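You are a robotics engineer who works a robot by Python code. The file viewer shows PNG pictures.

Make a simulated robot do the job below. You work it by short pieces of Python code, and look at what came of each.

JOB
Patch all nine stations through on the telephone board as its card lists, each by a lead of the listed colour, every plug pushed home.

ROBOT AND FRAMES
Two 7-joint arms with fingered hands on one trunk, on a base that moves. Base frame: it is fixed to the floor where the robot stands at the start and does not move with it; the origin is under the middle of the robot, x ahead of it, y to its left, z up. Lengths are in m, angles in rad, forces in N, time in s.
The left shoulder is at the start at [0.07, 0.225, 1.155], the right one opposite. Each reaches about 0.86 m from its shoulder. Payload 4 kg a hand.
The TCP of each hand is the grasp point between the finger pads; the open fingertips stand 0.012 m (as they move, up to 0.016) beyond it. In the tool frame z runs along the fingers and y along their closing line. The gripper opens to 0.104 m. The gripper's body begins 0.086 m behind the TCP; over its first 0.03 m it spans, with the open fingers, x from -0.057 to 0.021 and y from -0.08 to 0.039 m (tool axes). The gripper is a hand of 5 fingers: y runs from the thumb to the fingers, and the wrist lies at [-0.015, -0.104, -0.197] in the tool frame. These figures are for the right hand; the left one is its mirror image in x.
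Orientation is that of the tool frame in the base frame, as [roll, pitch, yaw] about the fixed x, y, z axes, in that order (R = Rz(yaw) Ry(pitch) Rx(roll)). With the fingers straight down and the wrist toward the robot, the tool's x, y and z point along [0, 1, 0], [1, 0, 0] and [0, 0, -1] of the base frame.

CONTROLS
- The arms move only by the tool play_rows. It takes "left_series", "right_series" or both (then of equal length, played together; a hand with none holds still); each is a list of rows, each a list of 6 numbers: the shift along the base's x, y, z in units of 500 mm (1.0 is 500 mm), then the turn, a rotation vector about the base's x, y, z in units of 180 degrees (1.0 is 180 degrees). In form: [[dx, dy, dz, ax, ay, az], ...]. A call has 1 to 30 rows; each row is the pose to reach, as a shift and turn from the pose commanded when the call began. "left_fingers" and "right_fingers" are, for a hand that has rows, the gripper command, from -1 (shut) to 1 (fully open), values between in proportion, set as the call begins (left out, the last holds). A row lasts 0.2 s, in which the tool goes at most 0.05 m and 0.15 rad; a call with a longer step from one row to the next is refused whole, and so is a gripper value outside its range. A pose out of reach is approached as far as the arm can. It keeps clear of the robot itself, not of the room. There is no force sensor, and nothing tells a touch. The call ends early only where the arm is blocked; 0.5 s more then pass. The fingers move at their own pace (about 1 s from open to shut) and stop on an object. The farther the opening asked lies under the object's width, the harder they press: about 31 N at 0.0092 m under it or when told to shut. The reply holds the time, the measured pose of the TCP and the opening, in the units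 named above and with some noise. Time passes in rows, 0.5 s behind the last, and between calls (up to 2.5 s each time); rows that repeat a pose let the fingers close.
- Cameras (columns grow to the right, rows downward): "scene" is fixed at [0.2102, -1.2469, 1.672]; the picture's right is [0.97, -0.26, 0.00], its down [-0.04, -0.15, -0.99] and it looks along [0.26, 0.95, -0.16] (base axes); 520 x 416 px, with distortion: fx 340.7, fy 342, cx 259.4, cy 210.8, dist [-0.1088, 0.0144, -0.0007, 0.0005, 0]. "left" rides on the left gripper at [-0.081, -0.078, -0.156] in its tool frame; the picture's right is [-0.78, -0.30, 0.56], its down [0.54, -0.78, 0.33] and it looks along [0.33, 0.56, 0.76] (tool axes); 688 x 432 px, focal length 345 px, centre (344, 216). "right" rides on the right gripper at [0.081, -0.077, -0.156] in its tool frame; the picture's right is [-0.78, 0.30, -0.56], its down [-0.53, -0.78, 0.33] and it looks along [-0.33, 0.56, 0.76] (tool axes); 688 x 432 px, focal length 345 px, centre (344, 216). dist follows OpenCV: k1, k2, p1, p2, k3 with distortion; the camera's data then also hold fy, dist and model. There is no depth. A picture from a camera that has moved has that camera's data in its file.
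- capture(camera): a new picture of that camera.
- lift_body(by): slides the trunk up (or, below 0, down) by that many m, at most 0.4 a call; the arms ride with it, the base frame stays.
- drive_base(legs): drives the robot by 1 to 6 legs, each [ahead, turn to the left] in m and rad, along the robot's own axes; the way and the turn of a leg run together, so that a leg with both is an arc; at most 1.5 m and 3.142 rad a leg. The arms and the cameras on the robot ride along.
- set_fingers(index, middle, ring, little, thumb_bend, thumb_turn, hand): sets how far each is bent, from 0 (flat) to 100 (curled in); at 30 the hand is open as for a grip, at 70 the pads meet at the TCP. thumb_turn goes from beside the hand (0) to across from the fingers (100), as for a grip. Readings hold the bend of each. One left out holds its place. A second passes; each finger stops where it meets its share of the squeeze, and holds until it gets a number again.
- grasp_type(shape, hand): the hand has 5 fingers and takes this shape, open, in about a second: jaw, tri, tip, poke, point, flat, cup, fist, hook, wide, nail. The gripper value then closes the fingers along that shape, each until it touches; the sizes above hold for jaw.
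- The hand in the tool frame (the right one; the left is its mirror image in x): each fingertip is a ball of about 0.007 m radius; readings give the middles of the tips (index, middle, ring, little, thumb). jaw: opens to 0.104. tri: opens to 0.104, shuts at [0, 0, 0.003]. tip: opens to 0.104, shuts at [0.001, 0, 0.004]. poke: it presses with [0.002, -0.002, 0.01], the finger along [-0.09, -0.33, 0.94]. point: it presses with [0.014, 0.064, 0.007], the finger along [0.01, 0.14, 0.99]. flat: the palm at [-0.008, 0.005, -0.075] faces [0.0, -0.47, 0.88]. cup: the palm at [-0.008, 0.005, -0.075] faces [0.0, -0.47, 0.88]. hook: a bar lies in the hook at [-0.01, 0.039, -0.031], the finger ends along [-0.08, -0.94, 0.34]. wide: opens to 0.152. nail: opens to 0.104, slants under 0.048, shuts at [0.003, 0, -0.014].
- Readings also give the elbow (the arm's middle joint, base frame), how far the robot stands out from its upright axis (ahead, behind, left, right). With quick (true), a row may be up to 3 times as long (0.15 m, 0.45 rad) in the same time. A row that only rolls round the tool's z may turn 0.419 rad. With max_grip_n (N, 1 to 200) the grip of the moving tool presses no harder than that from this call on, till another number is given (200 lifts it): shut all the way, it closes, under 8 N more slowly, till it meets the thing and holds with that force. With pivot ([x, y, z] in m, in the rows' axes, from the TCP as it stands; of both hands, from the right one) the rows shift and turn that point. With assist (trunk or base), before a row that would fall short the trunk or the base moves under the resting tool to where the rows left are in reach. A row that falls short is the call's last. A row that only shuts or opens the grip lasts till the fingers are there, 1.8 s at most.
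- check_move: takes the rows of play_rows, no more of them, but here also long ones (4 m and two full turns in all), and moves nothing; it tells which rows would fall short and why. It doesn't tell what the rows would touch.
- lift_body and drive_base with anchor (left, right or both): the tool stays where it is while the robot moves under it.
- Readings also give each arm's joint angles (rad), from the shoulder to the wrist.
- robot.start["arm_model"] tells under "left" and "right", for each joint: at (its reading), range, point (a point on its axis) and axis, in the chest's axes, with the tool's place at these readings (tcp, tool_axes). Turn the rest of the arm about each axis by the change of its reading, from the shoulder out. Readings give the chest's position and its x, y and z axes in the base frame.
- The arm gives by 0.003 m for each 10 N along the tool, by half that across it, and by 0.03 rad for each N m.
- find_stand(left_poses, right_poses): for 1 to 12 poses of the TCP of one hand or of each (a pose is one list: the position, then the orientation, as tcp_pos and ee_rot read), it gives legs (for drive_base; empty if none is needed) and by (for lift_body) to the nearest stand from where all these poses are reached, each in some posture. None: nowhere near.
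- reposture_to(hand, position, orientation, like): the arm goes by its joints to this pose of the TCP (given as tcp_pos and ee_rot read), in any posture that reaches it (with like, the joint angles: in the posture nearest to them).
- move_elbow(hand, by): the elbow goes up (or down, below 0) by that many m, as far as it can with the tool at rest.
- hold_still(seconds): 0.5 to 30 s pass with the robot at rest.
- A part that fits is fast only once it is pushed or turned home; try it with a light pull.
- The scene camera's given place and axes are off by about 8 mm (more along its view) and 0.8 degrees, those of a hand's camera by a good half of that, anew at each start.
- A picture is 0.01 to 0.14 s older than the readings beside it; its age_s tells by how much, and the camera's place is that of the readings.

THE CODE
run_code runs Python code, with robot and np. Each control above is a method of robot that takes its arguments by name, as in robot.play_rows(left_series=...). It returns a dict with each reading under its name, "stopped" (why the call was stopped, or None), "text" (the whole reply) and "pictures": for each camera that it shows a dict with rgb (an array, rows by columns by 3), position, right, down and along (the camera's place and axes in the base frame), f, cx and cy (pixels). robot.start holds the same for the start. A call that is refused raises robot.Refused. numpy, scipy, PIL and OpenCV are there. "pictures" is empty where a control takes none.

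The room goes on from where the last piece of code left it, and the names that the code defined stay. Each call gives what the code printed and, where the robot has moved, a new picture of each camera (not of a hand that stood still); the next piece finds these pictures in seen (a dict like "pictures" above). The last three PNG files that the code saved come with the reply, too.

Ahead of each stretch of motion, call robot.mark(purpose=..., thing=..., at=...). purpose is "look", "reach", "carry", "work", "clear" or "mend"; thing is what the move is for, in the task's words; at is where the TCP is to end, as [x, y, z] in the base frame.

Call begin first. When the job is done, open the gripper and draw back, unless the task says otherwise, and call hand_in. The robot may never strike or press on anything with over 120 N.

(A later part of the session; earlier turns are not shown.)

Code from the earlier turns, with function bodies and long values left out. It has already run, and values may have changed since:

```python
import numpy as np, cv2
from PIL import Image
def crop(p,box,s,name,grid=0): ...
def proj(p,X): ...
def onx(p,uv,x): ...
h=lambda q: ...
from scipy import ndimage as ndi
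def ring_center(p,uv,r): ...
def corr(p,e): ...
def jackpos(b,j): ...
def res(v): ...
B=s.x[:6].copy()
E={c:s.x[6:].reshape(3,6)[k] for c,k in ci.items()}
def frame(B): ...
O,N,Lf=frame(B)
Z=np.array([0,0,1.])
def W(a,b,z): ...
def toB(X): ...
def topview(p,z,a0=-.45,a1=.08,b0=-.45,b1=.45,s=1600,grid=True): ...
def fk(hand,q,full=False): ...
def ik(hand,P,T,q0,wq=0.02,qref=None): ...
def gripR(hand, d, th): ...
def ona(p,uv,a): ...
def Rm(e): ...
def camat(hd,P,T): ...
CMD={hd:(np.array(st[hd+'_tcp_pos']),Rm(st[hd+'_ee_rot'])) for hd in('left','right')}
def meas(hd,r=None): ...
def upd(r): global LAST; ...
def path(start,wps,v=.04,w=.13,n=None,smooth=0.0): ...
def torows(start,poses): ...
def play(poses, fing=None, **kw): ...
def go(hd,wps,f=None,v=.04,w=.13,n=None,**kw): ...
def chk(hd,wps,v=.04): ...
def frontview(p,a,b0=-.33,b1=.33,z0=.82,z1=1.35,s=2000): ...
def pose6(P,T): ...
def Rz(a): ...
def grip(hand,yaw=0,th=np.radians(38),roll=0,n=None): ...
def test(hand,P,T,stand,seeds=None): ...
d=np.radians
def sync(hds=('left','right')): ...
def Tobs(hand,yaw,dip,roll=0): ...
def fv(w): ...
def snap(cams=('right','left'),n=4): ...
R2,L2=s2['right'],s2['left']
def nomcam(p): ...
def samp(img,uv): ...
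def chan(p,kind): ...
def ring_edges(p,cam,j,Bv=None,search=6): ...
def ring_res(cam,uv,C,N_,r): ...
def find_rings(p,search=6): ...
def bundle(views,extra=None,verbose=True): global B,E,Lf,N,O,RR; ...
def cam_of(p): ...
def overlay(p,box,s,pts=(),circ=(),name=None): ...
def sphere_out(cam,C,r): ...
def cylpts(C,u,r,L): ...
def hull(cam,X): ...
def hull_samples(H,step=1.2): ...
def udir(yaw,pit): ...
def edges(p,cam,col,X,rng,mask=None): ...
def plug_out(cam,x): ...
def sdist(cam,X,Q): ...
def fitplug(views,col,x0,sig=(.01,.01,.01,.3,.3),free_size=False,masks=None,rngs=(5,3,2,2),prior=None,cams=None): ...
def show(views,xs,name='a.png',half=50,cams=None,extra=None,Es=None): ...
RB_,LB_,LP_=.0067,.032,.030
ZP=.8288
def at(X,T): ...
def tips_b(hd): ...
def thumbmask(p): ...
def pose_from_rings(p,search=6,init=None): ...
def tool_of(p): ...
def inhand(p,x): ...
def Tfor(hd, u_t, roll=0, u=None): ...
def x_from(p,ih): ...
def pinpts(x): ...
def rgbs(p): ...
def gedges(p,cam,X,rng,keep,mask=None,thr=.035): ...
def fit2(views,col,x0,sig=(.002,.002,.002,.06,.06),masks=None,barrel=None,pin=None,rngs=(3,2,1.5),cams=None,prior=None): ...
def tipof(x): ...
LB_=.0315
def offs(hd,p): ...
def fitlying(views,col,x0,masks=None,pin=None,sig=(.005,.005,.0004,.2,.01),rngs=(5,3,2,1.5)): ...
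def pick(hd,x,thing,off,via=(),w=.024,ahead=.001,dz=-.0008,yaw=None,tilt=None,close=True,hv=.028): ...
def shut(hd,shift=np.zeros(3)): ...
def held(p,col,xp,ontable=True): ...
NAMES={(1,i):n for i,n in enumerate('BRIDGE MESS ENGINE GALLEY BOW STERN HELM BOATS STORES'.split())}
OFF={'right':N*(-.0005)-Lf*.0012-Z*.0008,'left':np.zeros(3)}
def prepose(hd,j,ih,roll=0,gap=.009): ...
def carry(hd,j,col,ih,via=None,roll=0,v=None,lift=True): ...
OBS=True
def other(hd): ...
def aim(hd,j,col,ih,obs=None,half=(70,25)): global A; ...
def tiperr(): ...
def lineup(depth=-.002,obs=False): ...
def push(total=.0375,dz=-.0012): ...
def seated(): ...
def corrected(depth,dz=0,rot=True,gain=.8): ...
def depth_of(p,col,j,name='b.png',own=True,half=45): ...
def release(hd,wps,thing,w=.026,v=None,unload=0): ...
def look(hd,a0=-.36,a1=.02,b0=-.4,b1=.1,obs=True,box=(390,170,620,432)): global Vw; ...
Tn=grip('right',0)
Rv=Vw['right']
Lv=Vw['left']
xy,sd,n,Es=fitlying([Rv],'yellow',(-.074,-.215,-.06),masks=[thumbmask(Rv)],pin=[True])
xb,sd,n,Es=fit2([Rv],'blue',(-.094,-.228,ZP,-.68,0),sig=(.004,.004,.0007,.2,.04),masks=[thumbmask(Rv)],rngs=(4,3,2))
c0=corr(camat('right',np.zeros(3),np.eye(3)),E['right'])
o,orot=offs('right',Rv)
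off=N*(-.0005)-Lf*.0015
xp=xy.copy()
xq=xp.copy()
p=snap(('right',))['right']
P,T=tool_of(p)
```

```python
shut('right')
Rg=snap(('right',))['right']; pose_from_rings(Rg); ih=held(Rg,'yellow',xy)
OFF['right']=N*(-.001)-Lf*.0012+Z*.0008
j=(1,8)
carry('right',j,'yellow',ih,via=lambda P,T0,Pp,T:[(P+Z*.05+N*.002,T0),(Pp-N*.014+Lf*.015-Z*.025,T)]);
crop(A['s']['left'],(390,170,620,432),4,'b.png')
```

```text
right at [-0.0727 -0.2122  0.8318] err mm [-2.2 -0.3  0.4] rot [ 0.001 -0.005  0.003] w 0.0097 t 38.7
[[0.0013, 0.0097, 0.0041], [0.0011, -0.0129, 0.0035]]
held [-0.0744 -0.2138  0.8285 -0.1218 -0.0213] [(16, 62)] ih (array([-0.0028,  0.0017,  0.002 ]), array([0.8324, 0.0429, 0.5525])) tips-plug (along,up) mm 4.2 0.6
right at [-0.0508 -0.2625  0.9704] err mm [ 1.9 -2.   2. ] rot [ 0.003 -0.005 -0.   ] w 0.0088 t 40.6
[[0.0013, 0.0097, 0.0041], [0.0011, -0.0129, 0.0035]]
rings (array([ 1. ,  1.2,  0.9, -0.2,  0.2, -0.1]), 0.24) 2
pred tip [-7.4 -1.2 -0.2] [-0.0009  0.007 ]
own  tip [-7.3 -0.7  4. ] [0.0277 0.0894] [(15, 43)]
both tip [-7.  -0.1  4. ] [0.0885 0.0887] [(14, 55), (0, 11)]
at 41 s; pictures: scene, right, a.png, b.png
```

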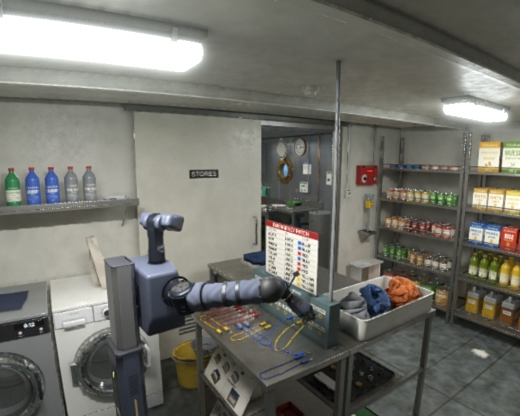

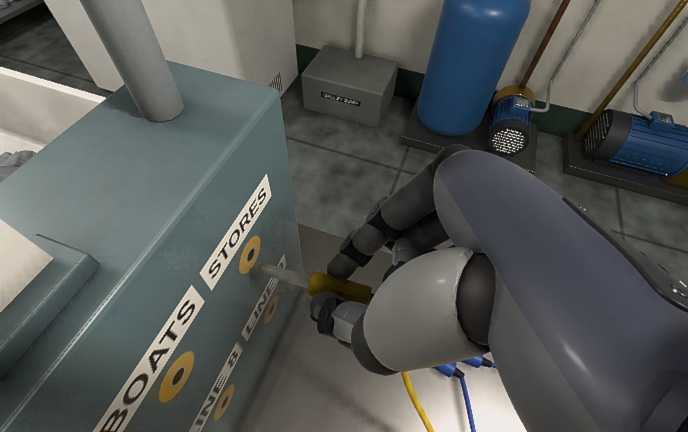

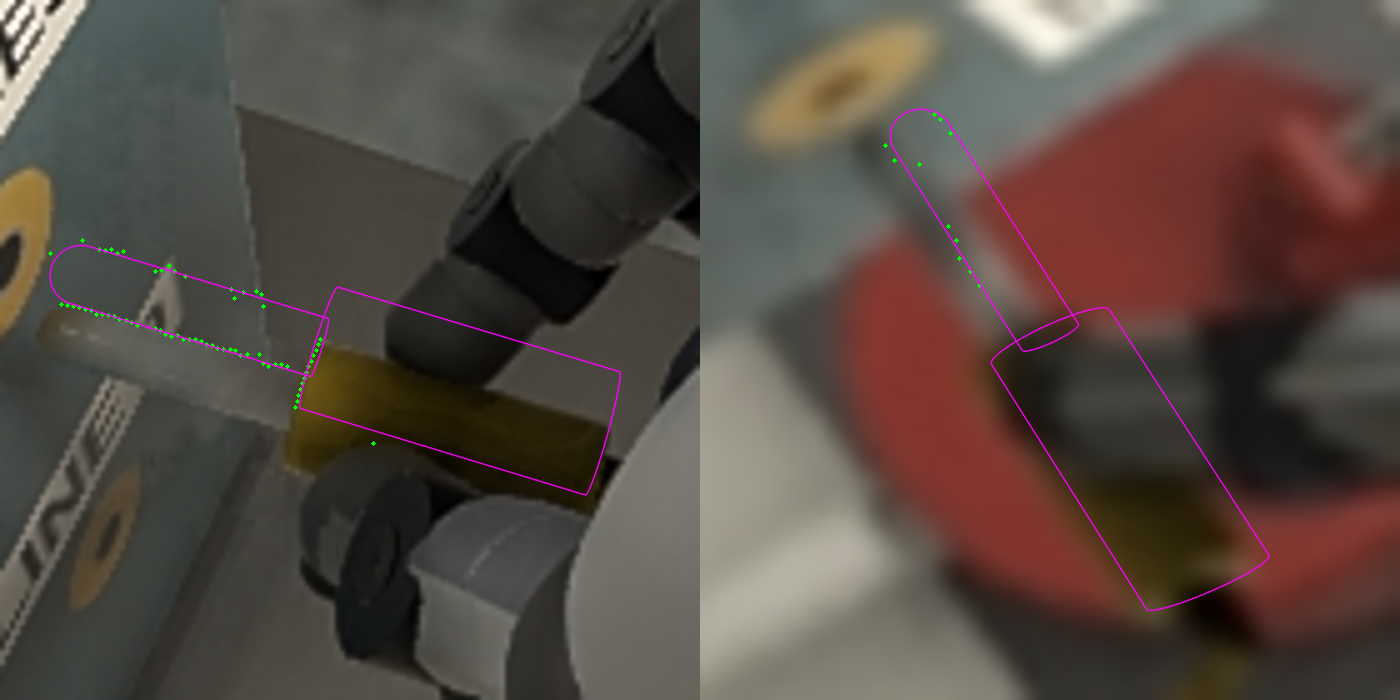

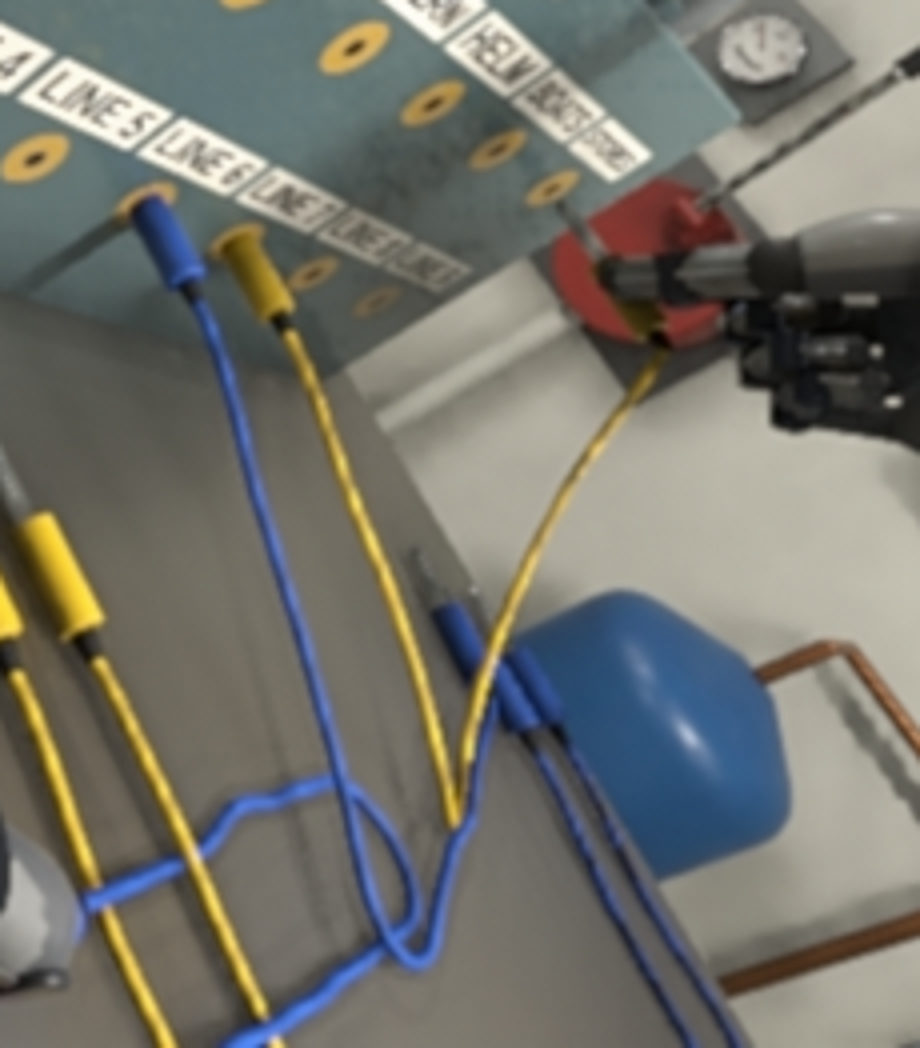

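```python
import inspect
def chan(p,kind):
    key='_n'+kind
    if key not in p:
        im=p['rgb'].astype(float); R_,G_,B_=im[...,0],im[...,1],im[...,2]; s_=ndi.uniform_filter(im.mean(2),15)+8
        v={'ring':(R_-B_)*np.clip(110/s_,1,3),'yellow':((R_+G_)/2-B_)*np.clip(90/s_,1,3),'red':(R_-(G_+B_)/2)*np.clip(90/s_,1,3),'blue':(B_-(R_+G_)/2)*np.clip(90/s_,1,3),'gray':im.mean(2)}[kind]
        p[key]=ndi.spline_filter(v,3)
    return p[key]
def coarse(p,col,x0,mask=None,dl=.003,da=.006,dy=.16,cam=None,usepin=True):
    cam=cam or cam_of(p); x0=np.array(x0[:5],float); mk=lambda x:cylpts(W(*x[:3]),udir(x[3],x[4]),RB_,LB_)
    img=chan(p,col); ims=rgbs(p); u=udir(x0[3],0); v=np.cross(Z,u); best=(-1e9,x0)
    c0=proj(cam,W(*x0[:3]))[0]; ju=(proj(cam,W(*x0[:3])+u*.001)[0]-c0); jv=(proj(cam,W(*x0[:3])+v*.001)[0]-c0)
    G=np.array([(a,l) for a in np.arange(-da,da+1e-6,.00075) for l in np.arange(-dl,dl+1e-6,.0006)]); sh=(G[:,:1]*ju+G[:,1:]*jv)*1e3
    for yw in np.arange(-dy,dy+1e-6,.025):
        x=x0.copy(); x[3]+=yw
        pb,nb=hull_samples(hull(cam,mk(x)),2.); pp,npn=hull_samples(hull(cam,pinpts(x)),2.); k=sdist(cam,mk(x),pp)>3; pp,npn=pp[k],npn[k]
        if mask is not None:
            ok=lambda q:~mask[np.clip(q[:,1].round().astype(int),0,431),np.clip(q[:,0].round().astype(int),0,687)]
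            k=ok(pb); pb,nb=pb[k],nb[k]; k=ok(pp); pp,npn=pp[k],npn[k]
        Q=pb[None]+sh[:,None]; sb=np.clip(samp(img,Q-nb*1.2)-samp(img,Q+nb*1.2),-10,30).sum(1)/30
        Q=pp[None]+sh[:,None]; g=np.sqrt(np.mean([(samp(im,Q-npn*.8)-samp(im,Q+npn*.8))**2 for im in ims],0)); sp=np.clip(g,0,.7).sum(1)/.7
        sc_=sb+(.7*sp if usepin else 0); i=np.argmax(sc_)
        if sc_[i]>best[0]: xx=x.copy(); xx[:3]=toB(W(*x0[:3])+u*G[i,0]+v*G[i,1]); best=(sc_[i],xx)
    return best[1]
def ih_prior(p,ih):
    # put the plug's axis between the fingertips
    c=ih[0].copy(); c[1]=p['tips'][[0,4],1].mean(); return c,ih[1]
def aim(hd,j,col,ih,obs=None,half=(70,25),wide=True):
    global A
    obs=OBS if obs is None else obs
    s=snap((hd,other(hd)) if obs else (hd,)); p=s[hd]; J=toB(jackpos(B,j)); print('rings',pose_from_rings(p)[1:],len(p['rings']))
    x0=x_from(p,ih_prior(p,ih) if wide else ih); m=thumbmask(p); print('pred tip',((tipof(x0)-J)*1e3).round(1),x0[3:])
    x1=coarse(p,col,x0,m) if wide else x0
    x,sd,n,Es=fit2([p],col,x1,sig=(.002,.0015,.001,.06,.06),masks=[m],rngs=(2,2,1.5)); print('own  tip',((tipof(x)-J)*1e3).round(1),x[3:],n); vs=[p]
    A=dict(hd=hd,j=j,col=col,p=p,x=x,xown=x,s=s)
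    if obs:
        q=s[other(hd)]; pose_from_rings(q); vs=[p,q]
        x,sd,n,Es=fit2(vs,col,x,sig=(.002,.0015,.001,.06,.06),masks=[m,None],barrel=[True,False],rngs=(2,1.5)); print('both tip',((tipof(x)-J)*1e3).round(1),x[3:],n); A['x']=x
    show(vs,[x],'a.png',half=list(half),Es=Es)
    A['ih']=inhand(p,A['x']); print('ih',A['ih'],'tips mid',p['tips'][[0,4]].mean(0)); return A
def held(p,col,xp):
    m=thumbmask(p); P,T=tool_of(p); tp=p['tips'][[0,4]].mean(0); c=toB(P+T@tp); u=udir(xp[3],0)
    C=W(c[0],c[1],ZP); C=C+u*((W(xp[0],xp[1],ZP)-C)@u)
    x1=coarse(p,col,np.r_[toB(C),xp[3],0],m,dl=.0024,dy=.2)
    x,sd,n,Es=fit2([p],col,x1,sig=(.003,.003,.0005,.1,.02),masks=[m],rngs=(2,2,1.5))
    ih=inhand(p,x); dlt=T@(tp-ih[0])
    print('held',x,n,'ih',ih,'tips-plug (along,left,up) mm',round(dlt@udir(x[3],0)*1e3,1),round(dlt@np.cross(Z,udir(x[3],0))*1e3,1),round(dlt[2]*1e3,1)); show([p],[x],'c.png',half=[70],Es=Es); return ih
pose_from_rings(Rg); ih=held(Rg,'yellow',xy); print(toB(tool_of(Rg)[0]),len(Rg['rings']))
aim('right',j,'yellow',ih);
```

```text
held [-0.0742 -0.2105  0.8287 -0.0303 -0.0124] [(64, 91)] ih (array([-0.0028, -0.0016,  0.0018]), array([ 0.8371, -0.0487,  0.5449])) tips-plug (along,left,up) mm 4.5 -0.2 0.4
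[-0.0729 -0.2122  0.8317] 2
rings (array([ 1. ,  1.2,  1. , -0.1,  0.3, -0.3]), 0.24) 3
pred tip [-7.8  6.2  0.4] [0.0908 0.0157]
own  tip [-7.7  5.2  0.4] [0.0647 0.0251] [(65, 88)]
both tip [-7.7  5.2  0.3] [0.0667 0.0283] [(65, 88), (0, 25)]
ih (array([-0.0032, -0.0017,  0.0024]), array([ 0.8446, -0.0246,  0.5348])) tips mid [ 0.0012 -0.0016  0.0038]
at 41 s; pictures: c.png, a.png
```

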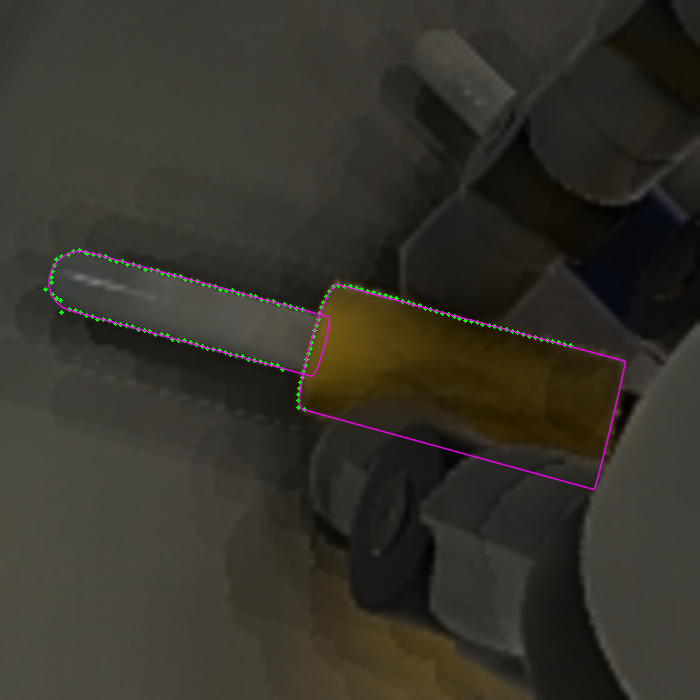

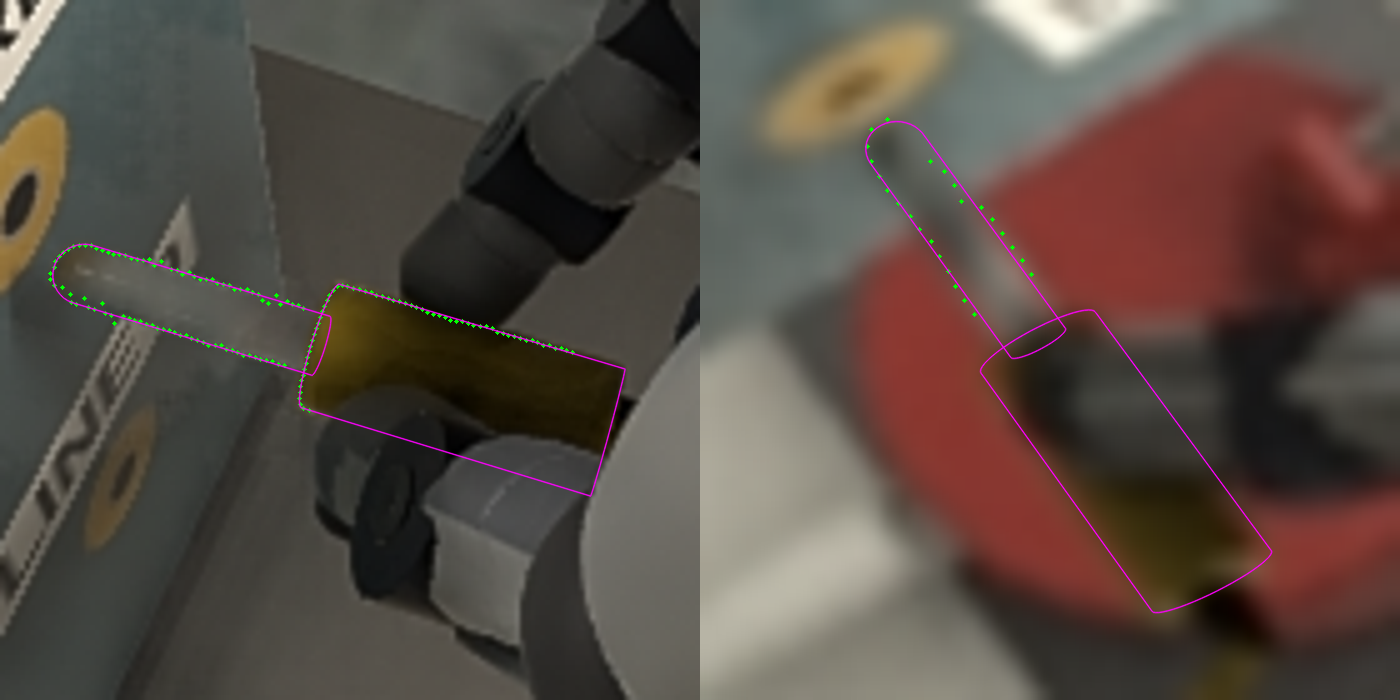

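```python
def lineup(depth=-.002,obs=False):
    hd=A['hd']; P,T=corrected(depth,gain=.9)
    robot.mark(purpose='work',thing='push the %s plug into %s'%(A['col'],NAMES[A['j']]),at=(P+N*(.031-depth)).tolist())
    go(hd,[(P-N*.003,T),(P,T)],n=2); return aim(hd,A['j'],A['col'],A['ih'],obs=obs,wide=False)
def push(total=.0375,dz=-.0012,back=.0055):
    hd=A['hd']; e=tiperr()/1e3; P1,T=corrected(min(e[0]+.003,0.001) if e[0]>-.005 else -.003); P2,_=corrected(total,dz)
    robot.mark(purpose='work',thing='push the %s plug into %s'%(A['col'],NAMES[A['j']]),at=(P2-N*.006).tolist())
    ps=path(CMD[hd],[(P1,T),(P1+N*.007,T),(P2-N*.003,T)],v=[.004,.004,.0065])+[(P2-N*.0005,T),(P2,T)]
    r=play({hd:ps}); print(np.array(r[hd+'_fingertips'])[[0,4]].tolist())
    return seated()
def seated():
    hd=A['hd']; p=snap((hd,))[hd]; print('rings',pose_from_rings(p)[1:],len(p['rings'])); A['pin']=p
    g,n=depth_of(p,A['col'],A['j']); P,T=tool_of(p); x0=x_from(p,A['ih']); A['lag']=(p['cmd'][0]-P)@N
    print('face at mm',round(g,2),n,'if no slip',round((x0[0]+LB_/2)*1e3,2),'arm lag',round(A['lag']*1e3,1),'dz',round((x0[2]-jackpos(B,A['j'])[2])*1e3,1)); return g
lineup()
if np.linalg.norm(tiperr()[1:])<1.8: push()
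```

```text
right at [-0.0465 -0.2657  0.9685] err mm [ 0.6 -2.6 -0.5] rot [-0.005 -0.004  0.   ] w 0.0088 t 41.4
rings (array([ 0.5,  1. , -0.2,  0.1,  0.1,  0.2]), 0.2) 3
pred tip [-3.3  0.7 -1. ] [0.0214 0.0038]
own  tip [-3.2  0.7 -1.1] [0.0268 0.0148] [(65, 86)]
ih (array([-0.0034, -0.0014,  0.0029]), array([ 0.8503, -0.0299,  0.5254])) tips mid [ 0.0012 -0.0016  0.0038]
right at [-0.0113 -0.2641  0.973 ] err mm [-4.9 -1.3  3.9] rot [ 0.001 -0.004 -0.002] w 0.0075 t 43.6
[[0.0016, 0.0086, 0.0028], [-0.0018, -0.0119, 0.0031]]
rings (array([0., 0., 0., 0., 0., 0.]), 0.0) 0
face at mm -2.6 5.65 if no slip 2.54 arm lag 5.5 dz 1.8
at 44 s; pictures: scene, right, a.png, b.png
```

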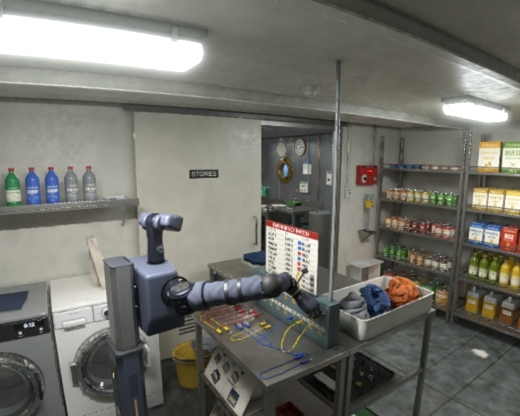

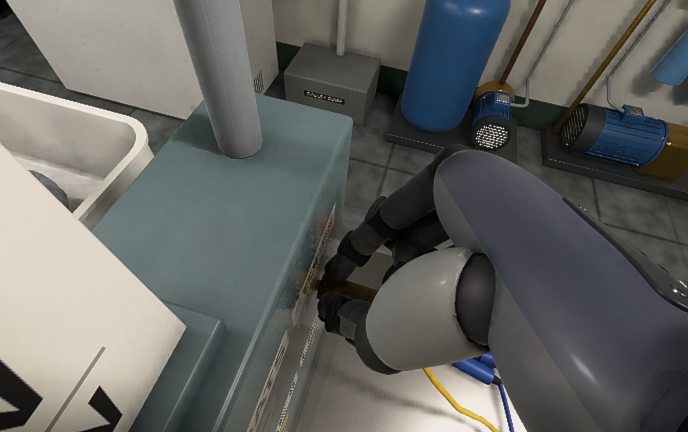

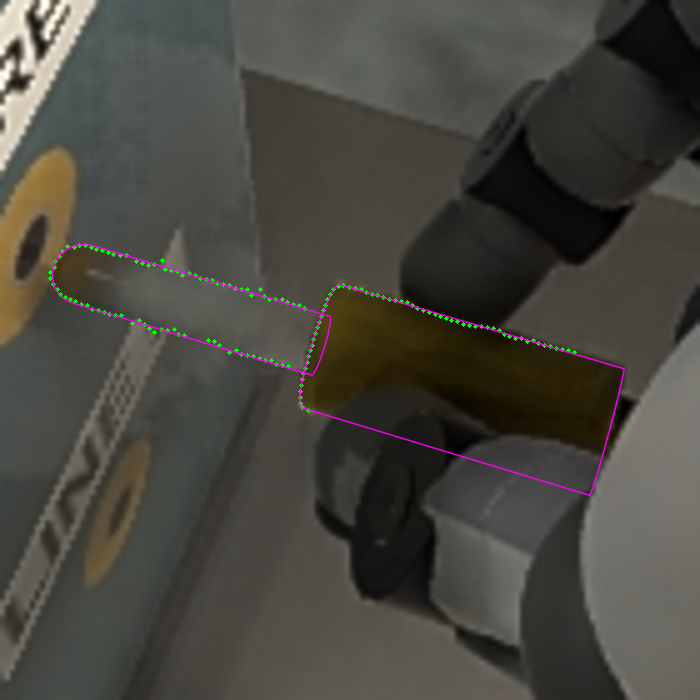

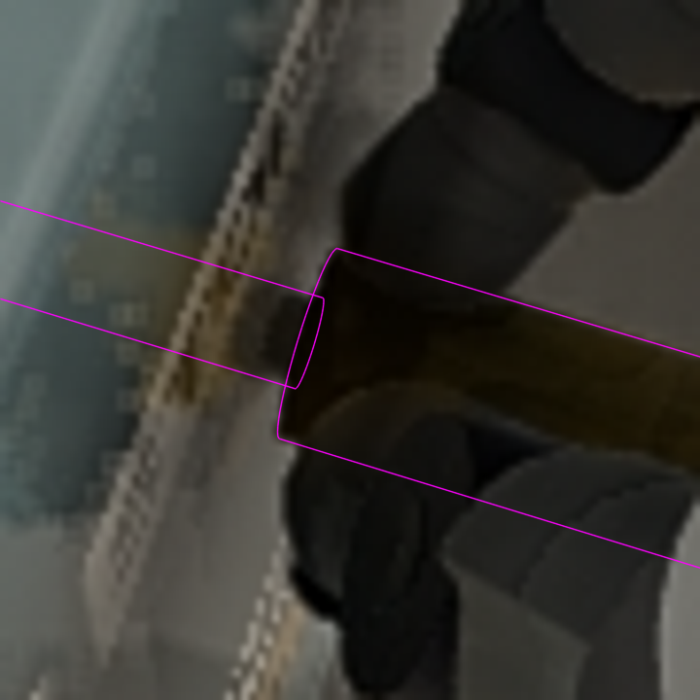

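```python
J=jackpos(B,(1,8)); P,T=CMD['right']; Tn=grip('right',0,d(40))
X=J-N*.021-Z*.0003-(N*0.-Lf*.002+Z*.0003)
robot.mark(purpose='mend',thing='the yellow plug in STORES, not yet home',at=at(X,Tn)[0].tolist())
go('right',[(P-N*.006+Z*.001,T)],n=1); P,T=CMD['right']
go('right',[(P-N*.001,T),at(X,Tn)],f=fv(.021),v=[.002,.006])
p=snap(('right',))['right']; print(pose_from_rings(p)); P,T=tool_of(p); print([((toB(P+T@t)-toB(J))*1e3).round(1) for t in p['tips'][[0,4]]],depth_of(p,'yellow',(1,8)))
```

```text
right at [-0.0129 -0.2642  0.9725] err mm [-0.6 -1.4  2.4] rot [ 0.002 -0.009  0.003] w 0.0067 t 44.2
right at [-0.0232 -0.2648  0.9687] err mm [ 0.  -2.7  0.7] rot [-0.001  0.002  0.001] w 0.0209 t 45.3
({(1, 7): 15, (1, 8): 15}, array([-0.1,  0.7, -0.2, -0.1, -0.2, -0.2]), 0.2)
[array([-20.2, -18.8,  -0.8]), array([-21.8,  18.6,  -1.2])] (np.float64(-1.6000000000000112), np.float64(3.25))
at 45 s; pictures: scene, right, b.png
```

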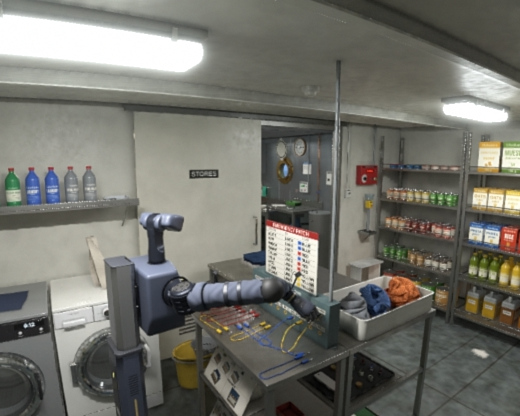

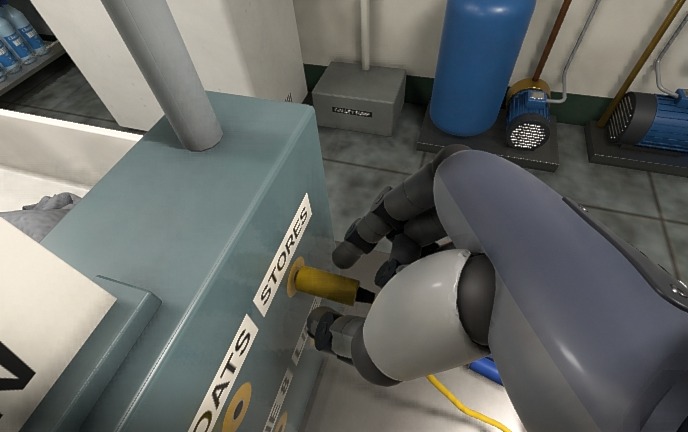

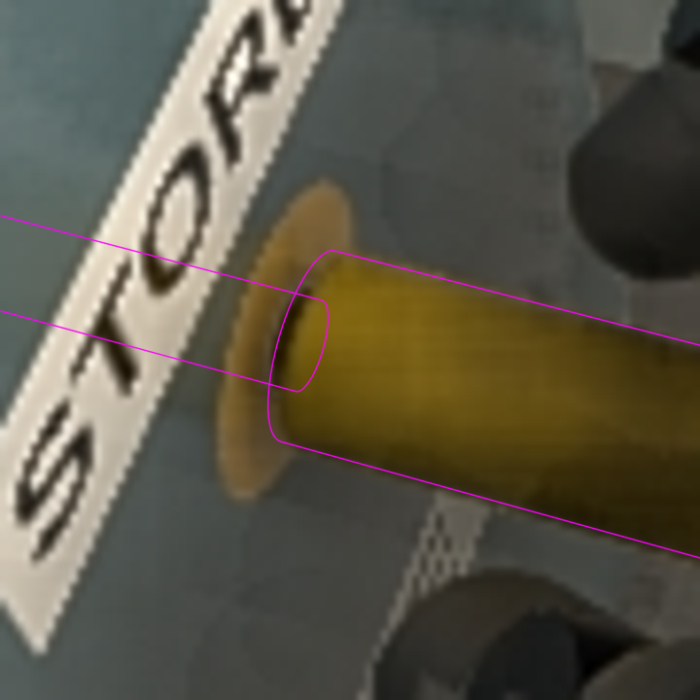

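```python
P,T=CMD['right']
robot.mark(purpose='work',thing='push the yellow plug home in STORES',at=(P+N*.003).tolist())
r=play({'right':[(P,T)]*2+[(P+N*.003-Z*.0004,T),(P+N*.006-Z*.0009,T),(P+N*.009-Z*.0014,T),(P+N*.0105-Z*.0016,T)]},{'right':-1},max_grip_n=27); print(np.array(r['right_fingertips'])[[0,4]])
p=snap(('right',))['right']; print(pose_from_rings(p)); P,T=tool_of(p); print([((toB(P+T@t)-toB(J))*1e3).round(1) for t in p['tips'][[0,4]]],depth_of(p,'yellow',(1,8)))
```

```text
right at [-0.0196 -0.2646  0.9679] err mm [-6.8 -2.6  1.5] rot [-0.001  0.002 -0.001] w 0.0056 t 47.6
[[ 0.0001  0.0114  0.0041]
 [-0.002  -0.011   0.003 ]]
({(1, 7): 14, (1, 8): 13}, array([ 0.2,  0.2, -0.3,  0. , -0.1, -0.2]), 0.76)
[array([-17.8, -12. ,  -0.9]), array([-20.1,  10.4,  -1.5])] (np.float64(-0.20000000000001353), np.float64(2.35))
at 48 s; pictures: scene, right, b.png
```

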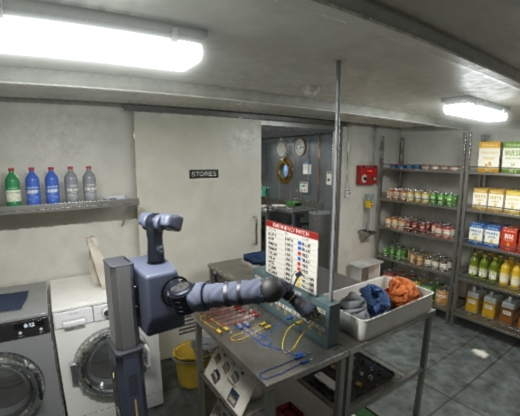

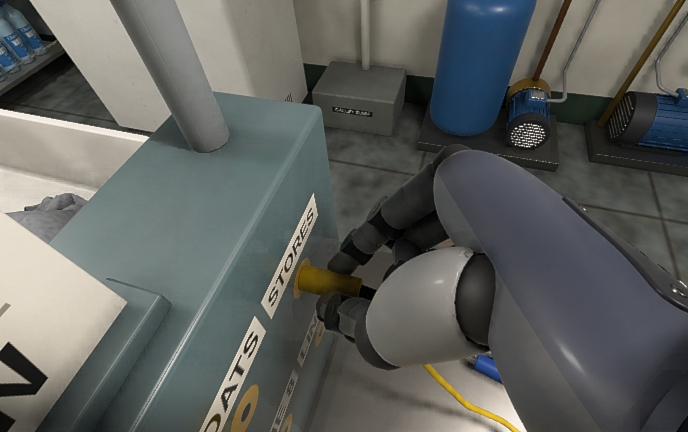

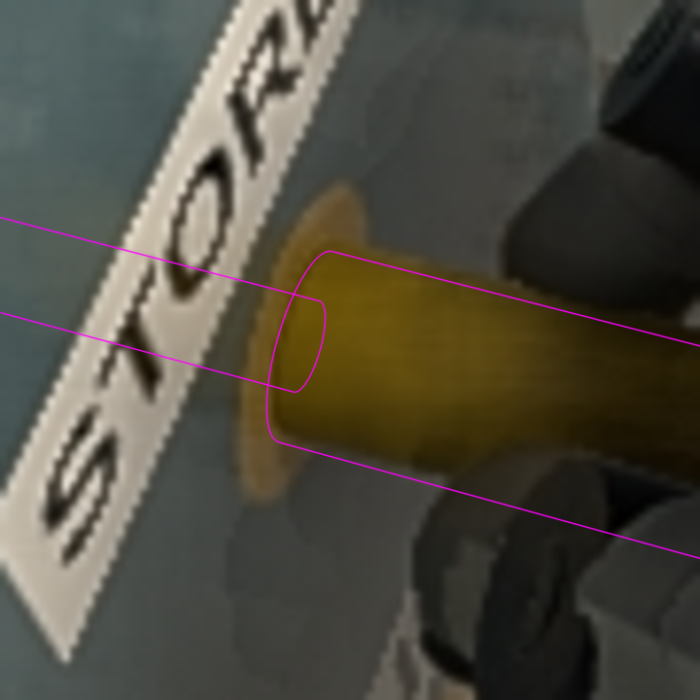

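```python
s=snap(('left','scene'),n=6); Lv=s['left']; pose_from_rings(Lv)
crop(Lv,(430,250,600,432),5,'a.png'); Image.fromarray(topview(corr(s['scene'],E['scene']),.827,a0=-.4,a1=.02,b0=-.4,b1=.4,s=1500)).save('b.png')
Image.fromarray(topview(cam_of(p),ZP,a0=-.36,a1=.02,b0=-.42,b1=-.1,s=2400)).save('c.png')
```

```text
at 48 s; pictures: a.png, b.png, c.png
```

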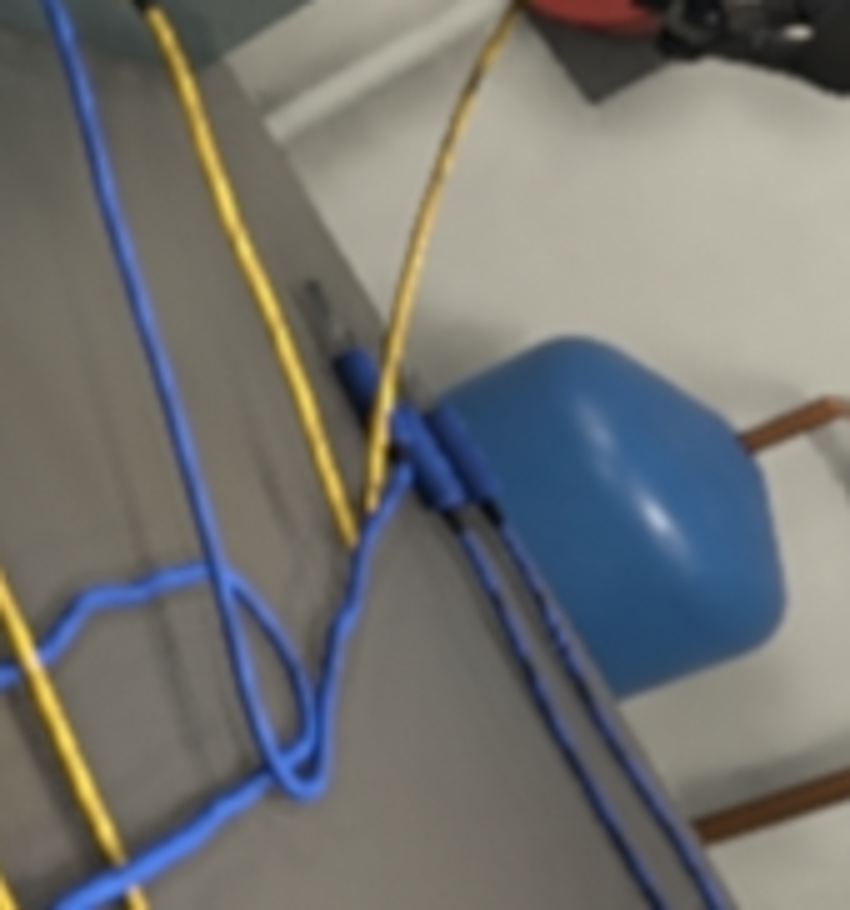

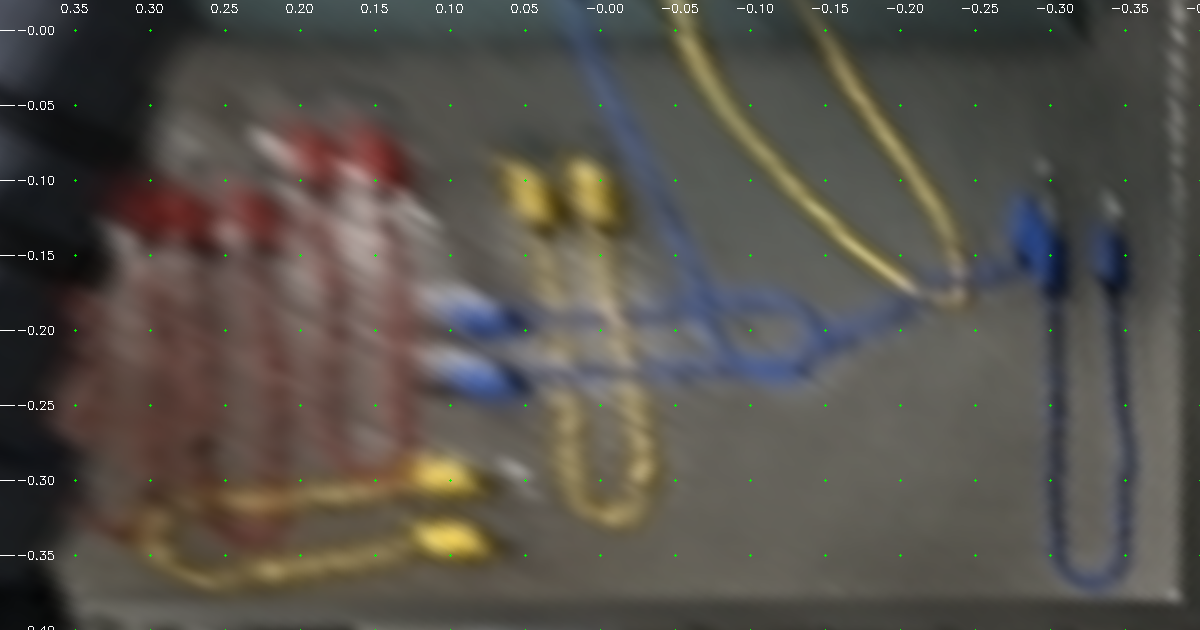

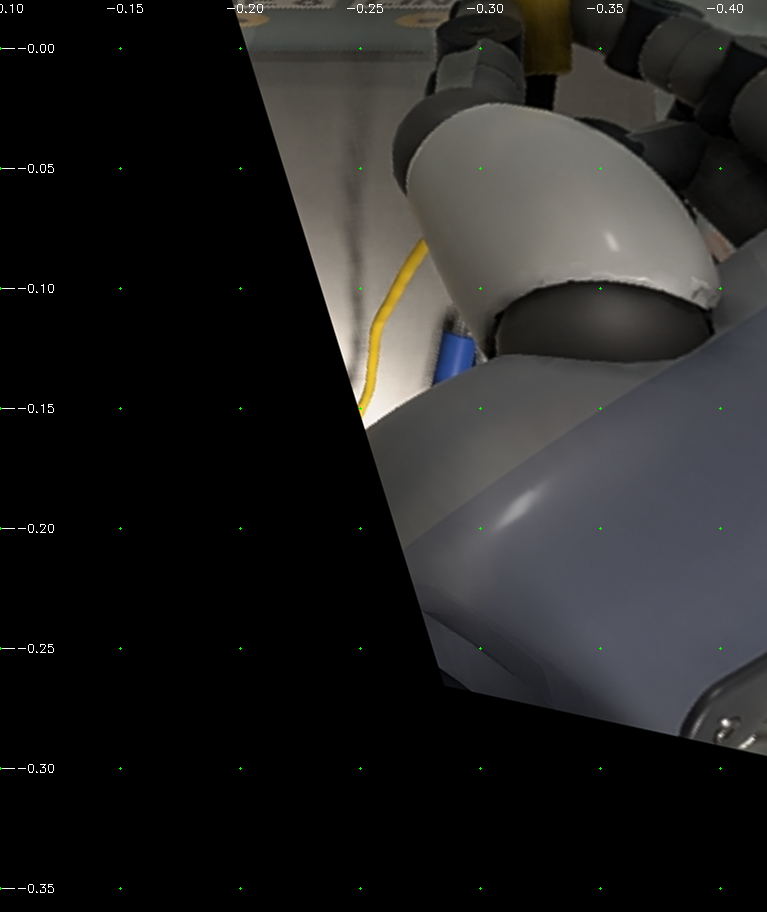

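```python
Tn=grip('right',-.1); P,T=CMD['right']
release('right',[(P-N*.09+Z*.02-Lf*.02,T),(at(W(-.195,-.285,.915),Tn)[0],Tn)],'the yellow plug in STORES',unload=.0065)
look('right',b0=-.42,b1=-.05); print(depth_of(Vw['right'],'yellow',(1,8),'c.png',False,half=35))
```

```text
right at [-0.021  -0.2647  0.9678] err mm [-1.7 -2.6  0.4] rot [-0.001 -0.002  0.   ] w 0.0056 t 48.3
right at [-0.1985 -0.2865  0.9169] err mm [-1.3 -1.2 -0.9] rot [-0.    -0.002  0.003] w 0.0263 t 50.4
numpy/_core/fromnumeric.py:3860: RuntimeWarning: Mean of empty slice.
  return _methods._mean(a, axis=axis, dtype=dtype,
numpy/_core/_methods.py:144: RuntimeWarning: invalid value encountered in scalar divide
  ret = ret.dtype.type(ret / rcount)
(np.float64(-8.0), np.float64(nan))
at 50 s; pictures: scene, right, b.png, a.png, c.png
```

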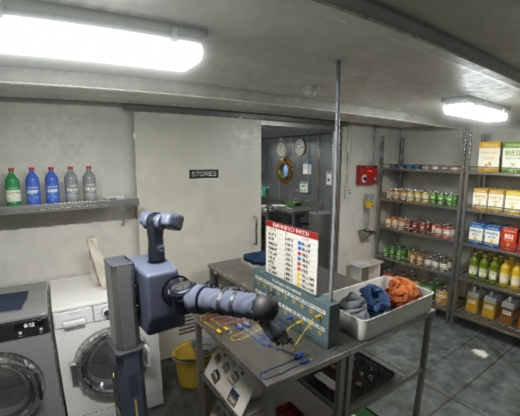

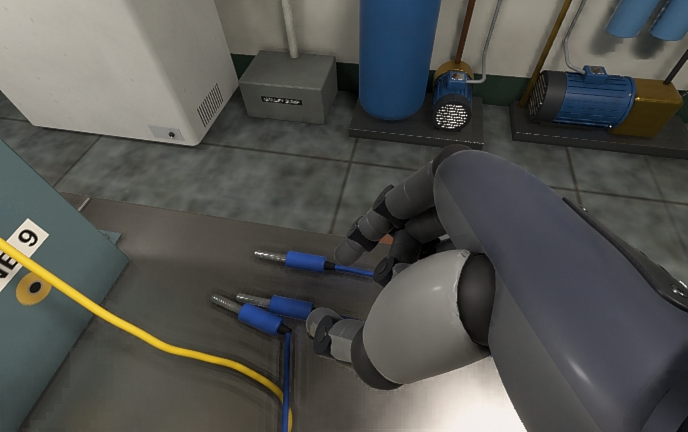

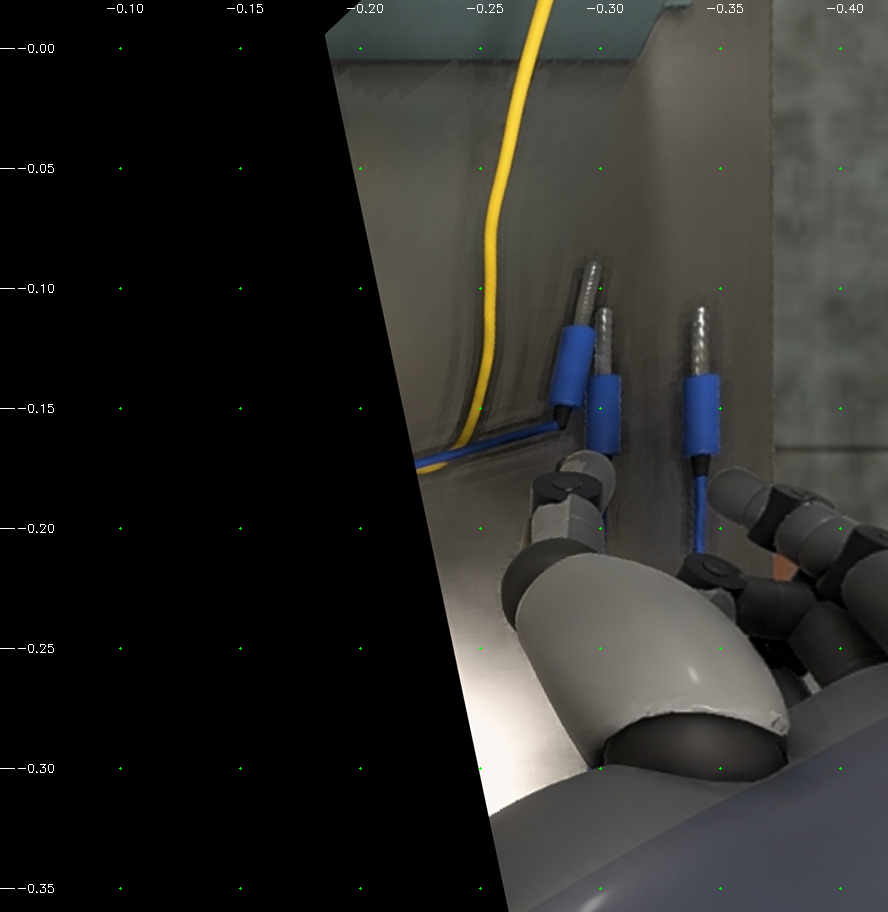

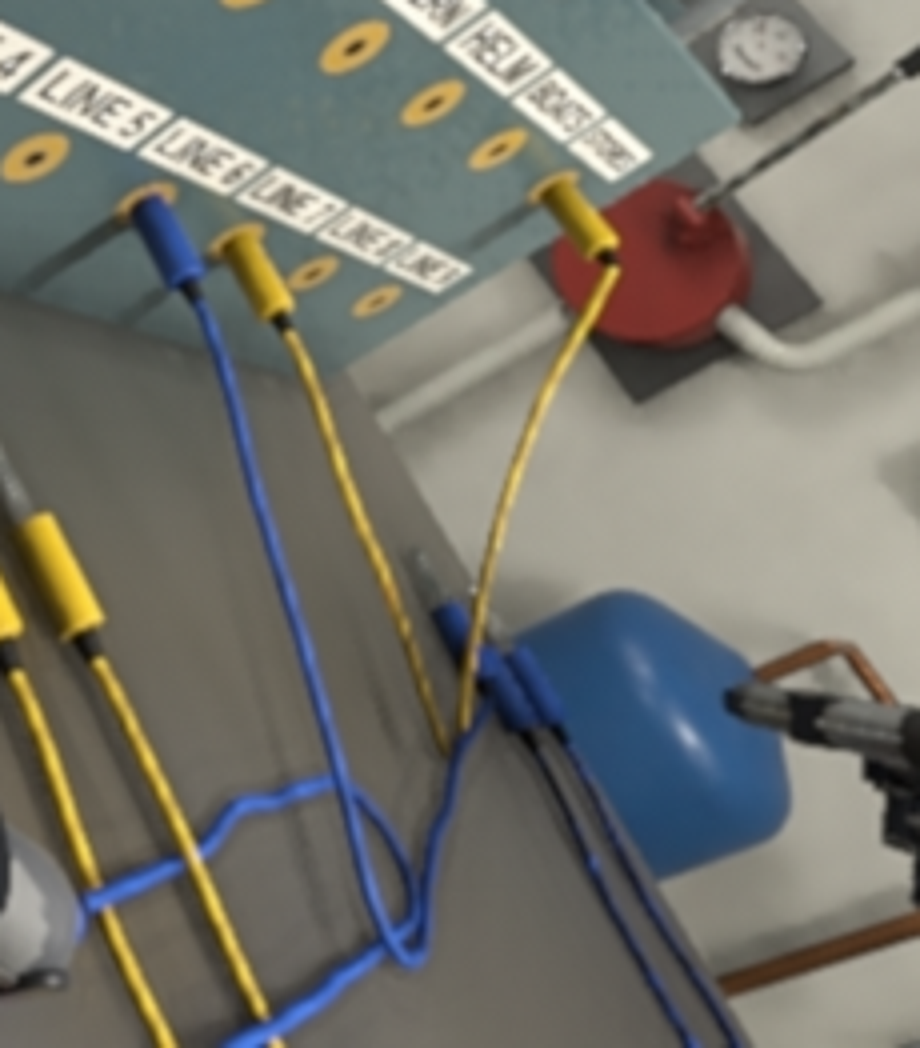

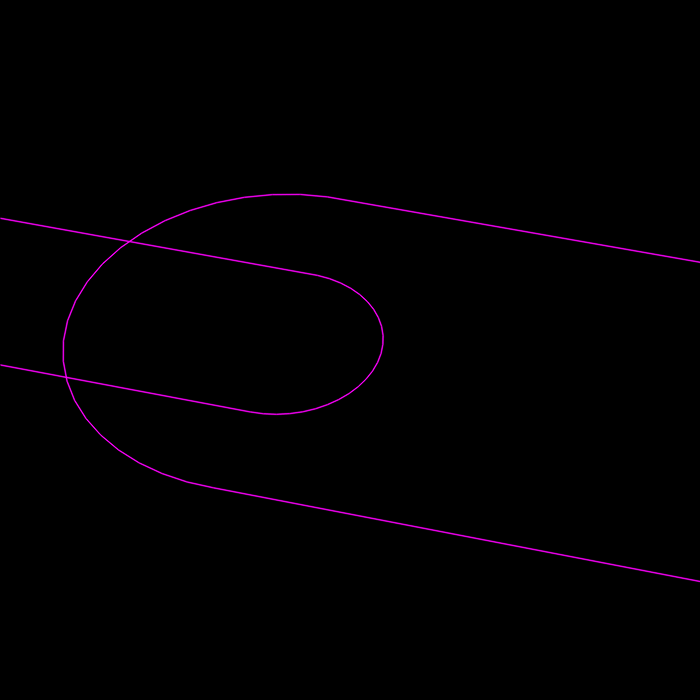

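```python
Rv=Vw['right']; m=thumbmask(Rv)
xc,sd,n,Es=fitlying([Rv],'blue',(-.1525,-.3012,0),masks=[m],pin=[True],sig=(.001,.001,.0004,.03,.01),rngs=(2,1.5)); print(xc,n)
xb,sd,n,Es=fitlying([Rv],'blue',(-.133,-.289,-.17),masks=[m],pin=[True],sig=(.002,.002,.0004,.05,.01),rngs=(2,1.5)); print(xb,n)
off=N*(-.0007)-Lf*.0015; T=grip('right',xc[3]); X=W(xc[0],xc[1],ZP-.0002)-N*.006-off
robot.mark(purpose='reach',thing='the first plug of the second blue lead',at=at(X,T)[0].tolist())
r=go('right',[at(X-N*.02+Z*.03,T),at(X-N*.015+Z*.004,T),at(X-N*.010+Z*.0005,T),at(X,T)],f=fv(.022),v=[.03,.014,.006,.005]); print(tips_b('right'))
p=snap(('right',))['right']; print(pose_from_rings(p)); P,T=tool_of(p); print([toB(P+T@t) for t in p['tips'][[0,4]]])
show([p],[xc,xb],'a.png',half=[80])
```

```text
[-0.1536 -0.3012  0.8285 -0.0047 -0.006 ] [(74, 56)]
[-0.1336 -0.2881  0.8286 -0.2104 -0.0057] [(89, 51)]
right at [-0.1623 -0.3022  0.8318] err mm [-1.2 -2.   0.4] rot [-0.002 -0.001  0.001] w 0.0229 t 52.2
[[-0.1592 -0.3208  0.8291]
 [-0.1596 -0.2841  0.8304]]
({}, array([0., 0., 0., 0., 0., 0.]), 0.0)
[array([-0.159 , -0.3205,  0.8294]), array([-0.1593, -0.2838,  0.8307])]
at 52 s; pictures: scene, right, a.png
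```

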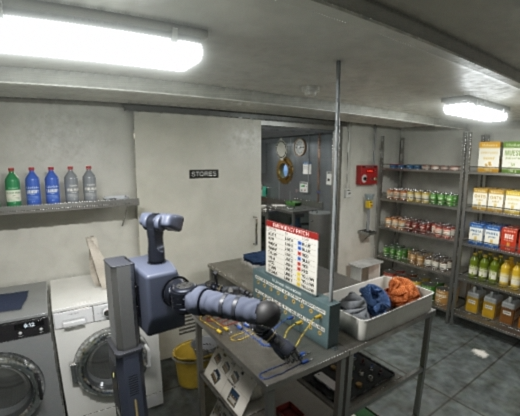

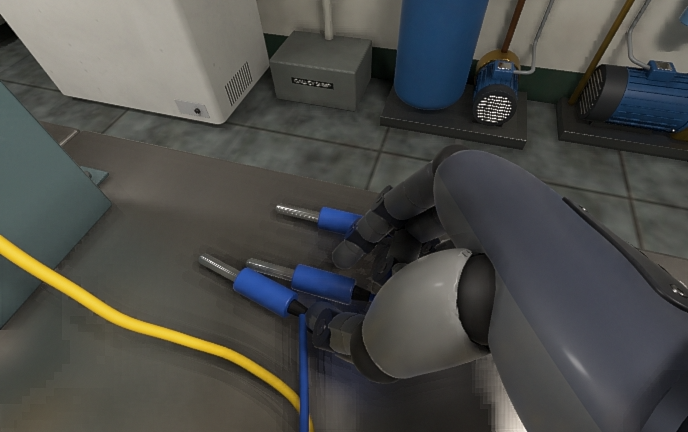

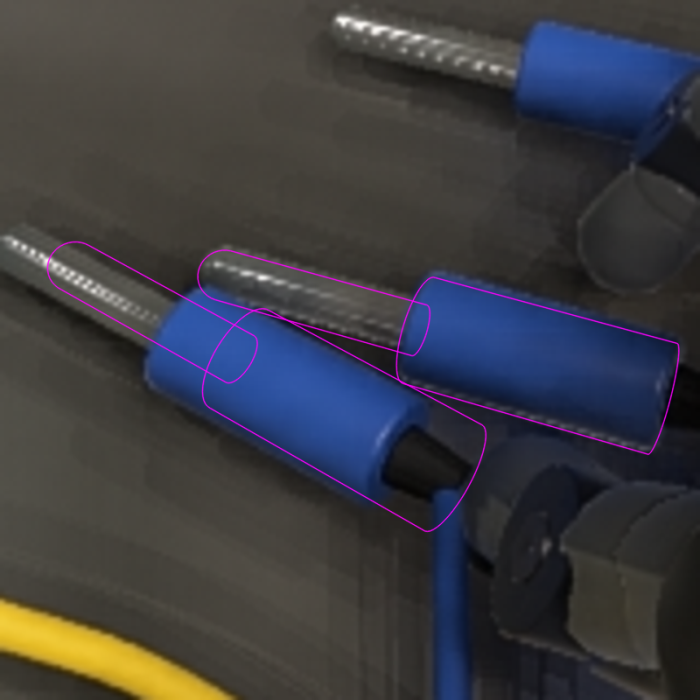

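```python
def shut(hd,shift=np.zeros(3),g=25):
    P,T=CMD[hd]; r=play({hd:[(P+shift,T)]*2},{hd:-1},max_grip_n=g); print(np.array(r[hd+'_fingertips'])[[0,4]].tolist()); return r
shut('right',-Z*.001)
Rg=snap(('right',))['right']; pose_from_rings(Rg); ih=held(Rg,'blue',xc)
OFF['right']=N*(-.0005)-Lf*.0015+Z*.0003
j=(0,7)
carry('right',j,'blue',ih,via=lambda P,T0,Pp,T:[(P+Z*.06-N*.005,T0),(Pp-N*.10-Lf*.04+Z*.018,T),(Pp-N*.06+Z*.008,T)]);
crop(A['s']['left'],(390,170,620,432),4,'b.png')
```

```text
right at [-0.162  -0.3026  0.8318] err mm [-0.9 -2.4  1.4] rot [-0.003 -0.004 -0.   ] w 0.0095 t 53.0
[[0.0008, 0.013, 0.0035], [0.0018, -0.013, 0.0033]]
held [-0.1542 -0.3032  0.8273  0.0121 -0.0007] [(99, 82)] ih (array([0.0041, 0.0002, 0.0081]), array([ 0.786 , -0.017 ,  0.6179])) tips-plug (along,left,up) mm -5.1 0.3 2.0
right at [-0.0626 -0.1977  0.8852] err mm [ 0.1 -2.   0.5] rot [ 0.002 -0.003  0.003] w 0.0094 t 55.3
[[0.0015, 0.0104, 0.0037], [0.0006, -0.0098, 0.0025]]
rings (array([ 0.6,  0.1,  0.3,  0.3, -0.7, -0.8]), 0.55) 6
pred tip [-9.2 -0.9 -0.5] [0.0031 0.0056]
own  tip [-9.3 -0.9 -2.6] [0.0065 0.0008] [(93, 67)]
both tip [-9.4 -0.2 -0.8] [0.0182 0.0304] [(94, 67), (0, 16)]
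ih (array([0.003 , 0.0003, 0.0091]), array([ 0.8008, -0.032 ,  0.598 ])) tips mid [0.001  0.0003 0.0031]
at 56 s; pictures: scene, right, c.png, a.png, b.png
```

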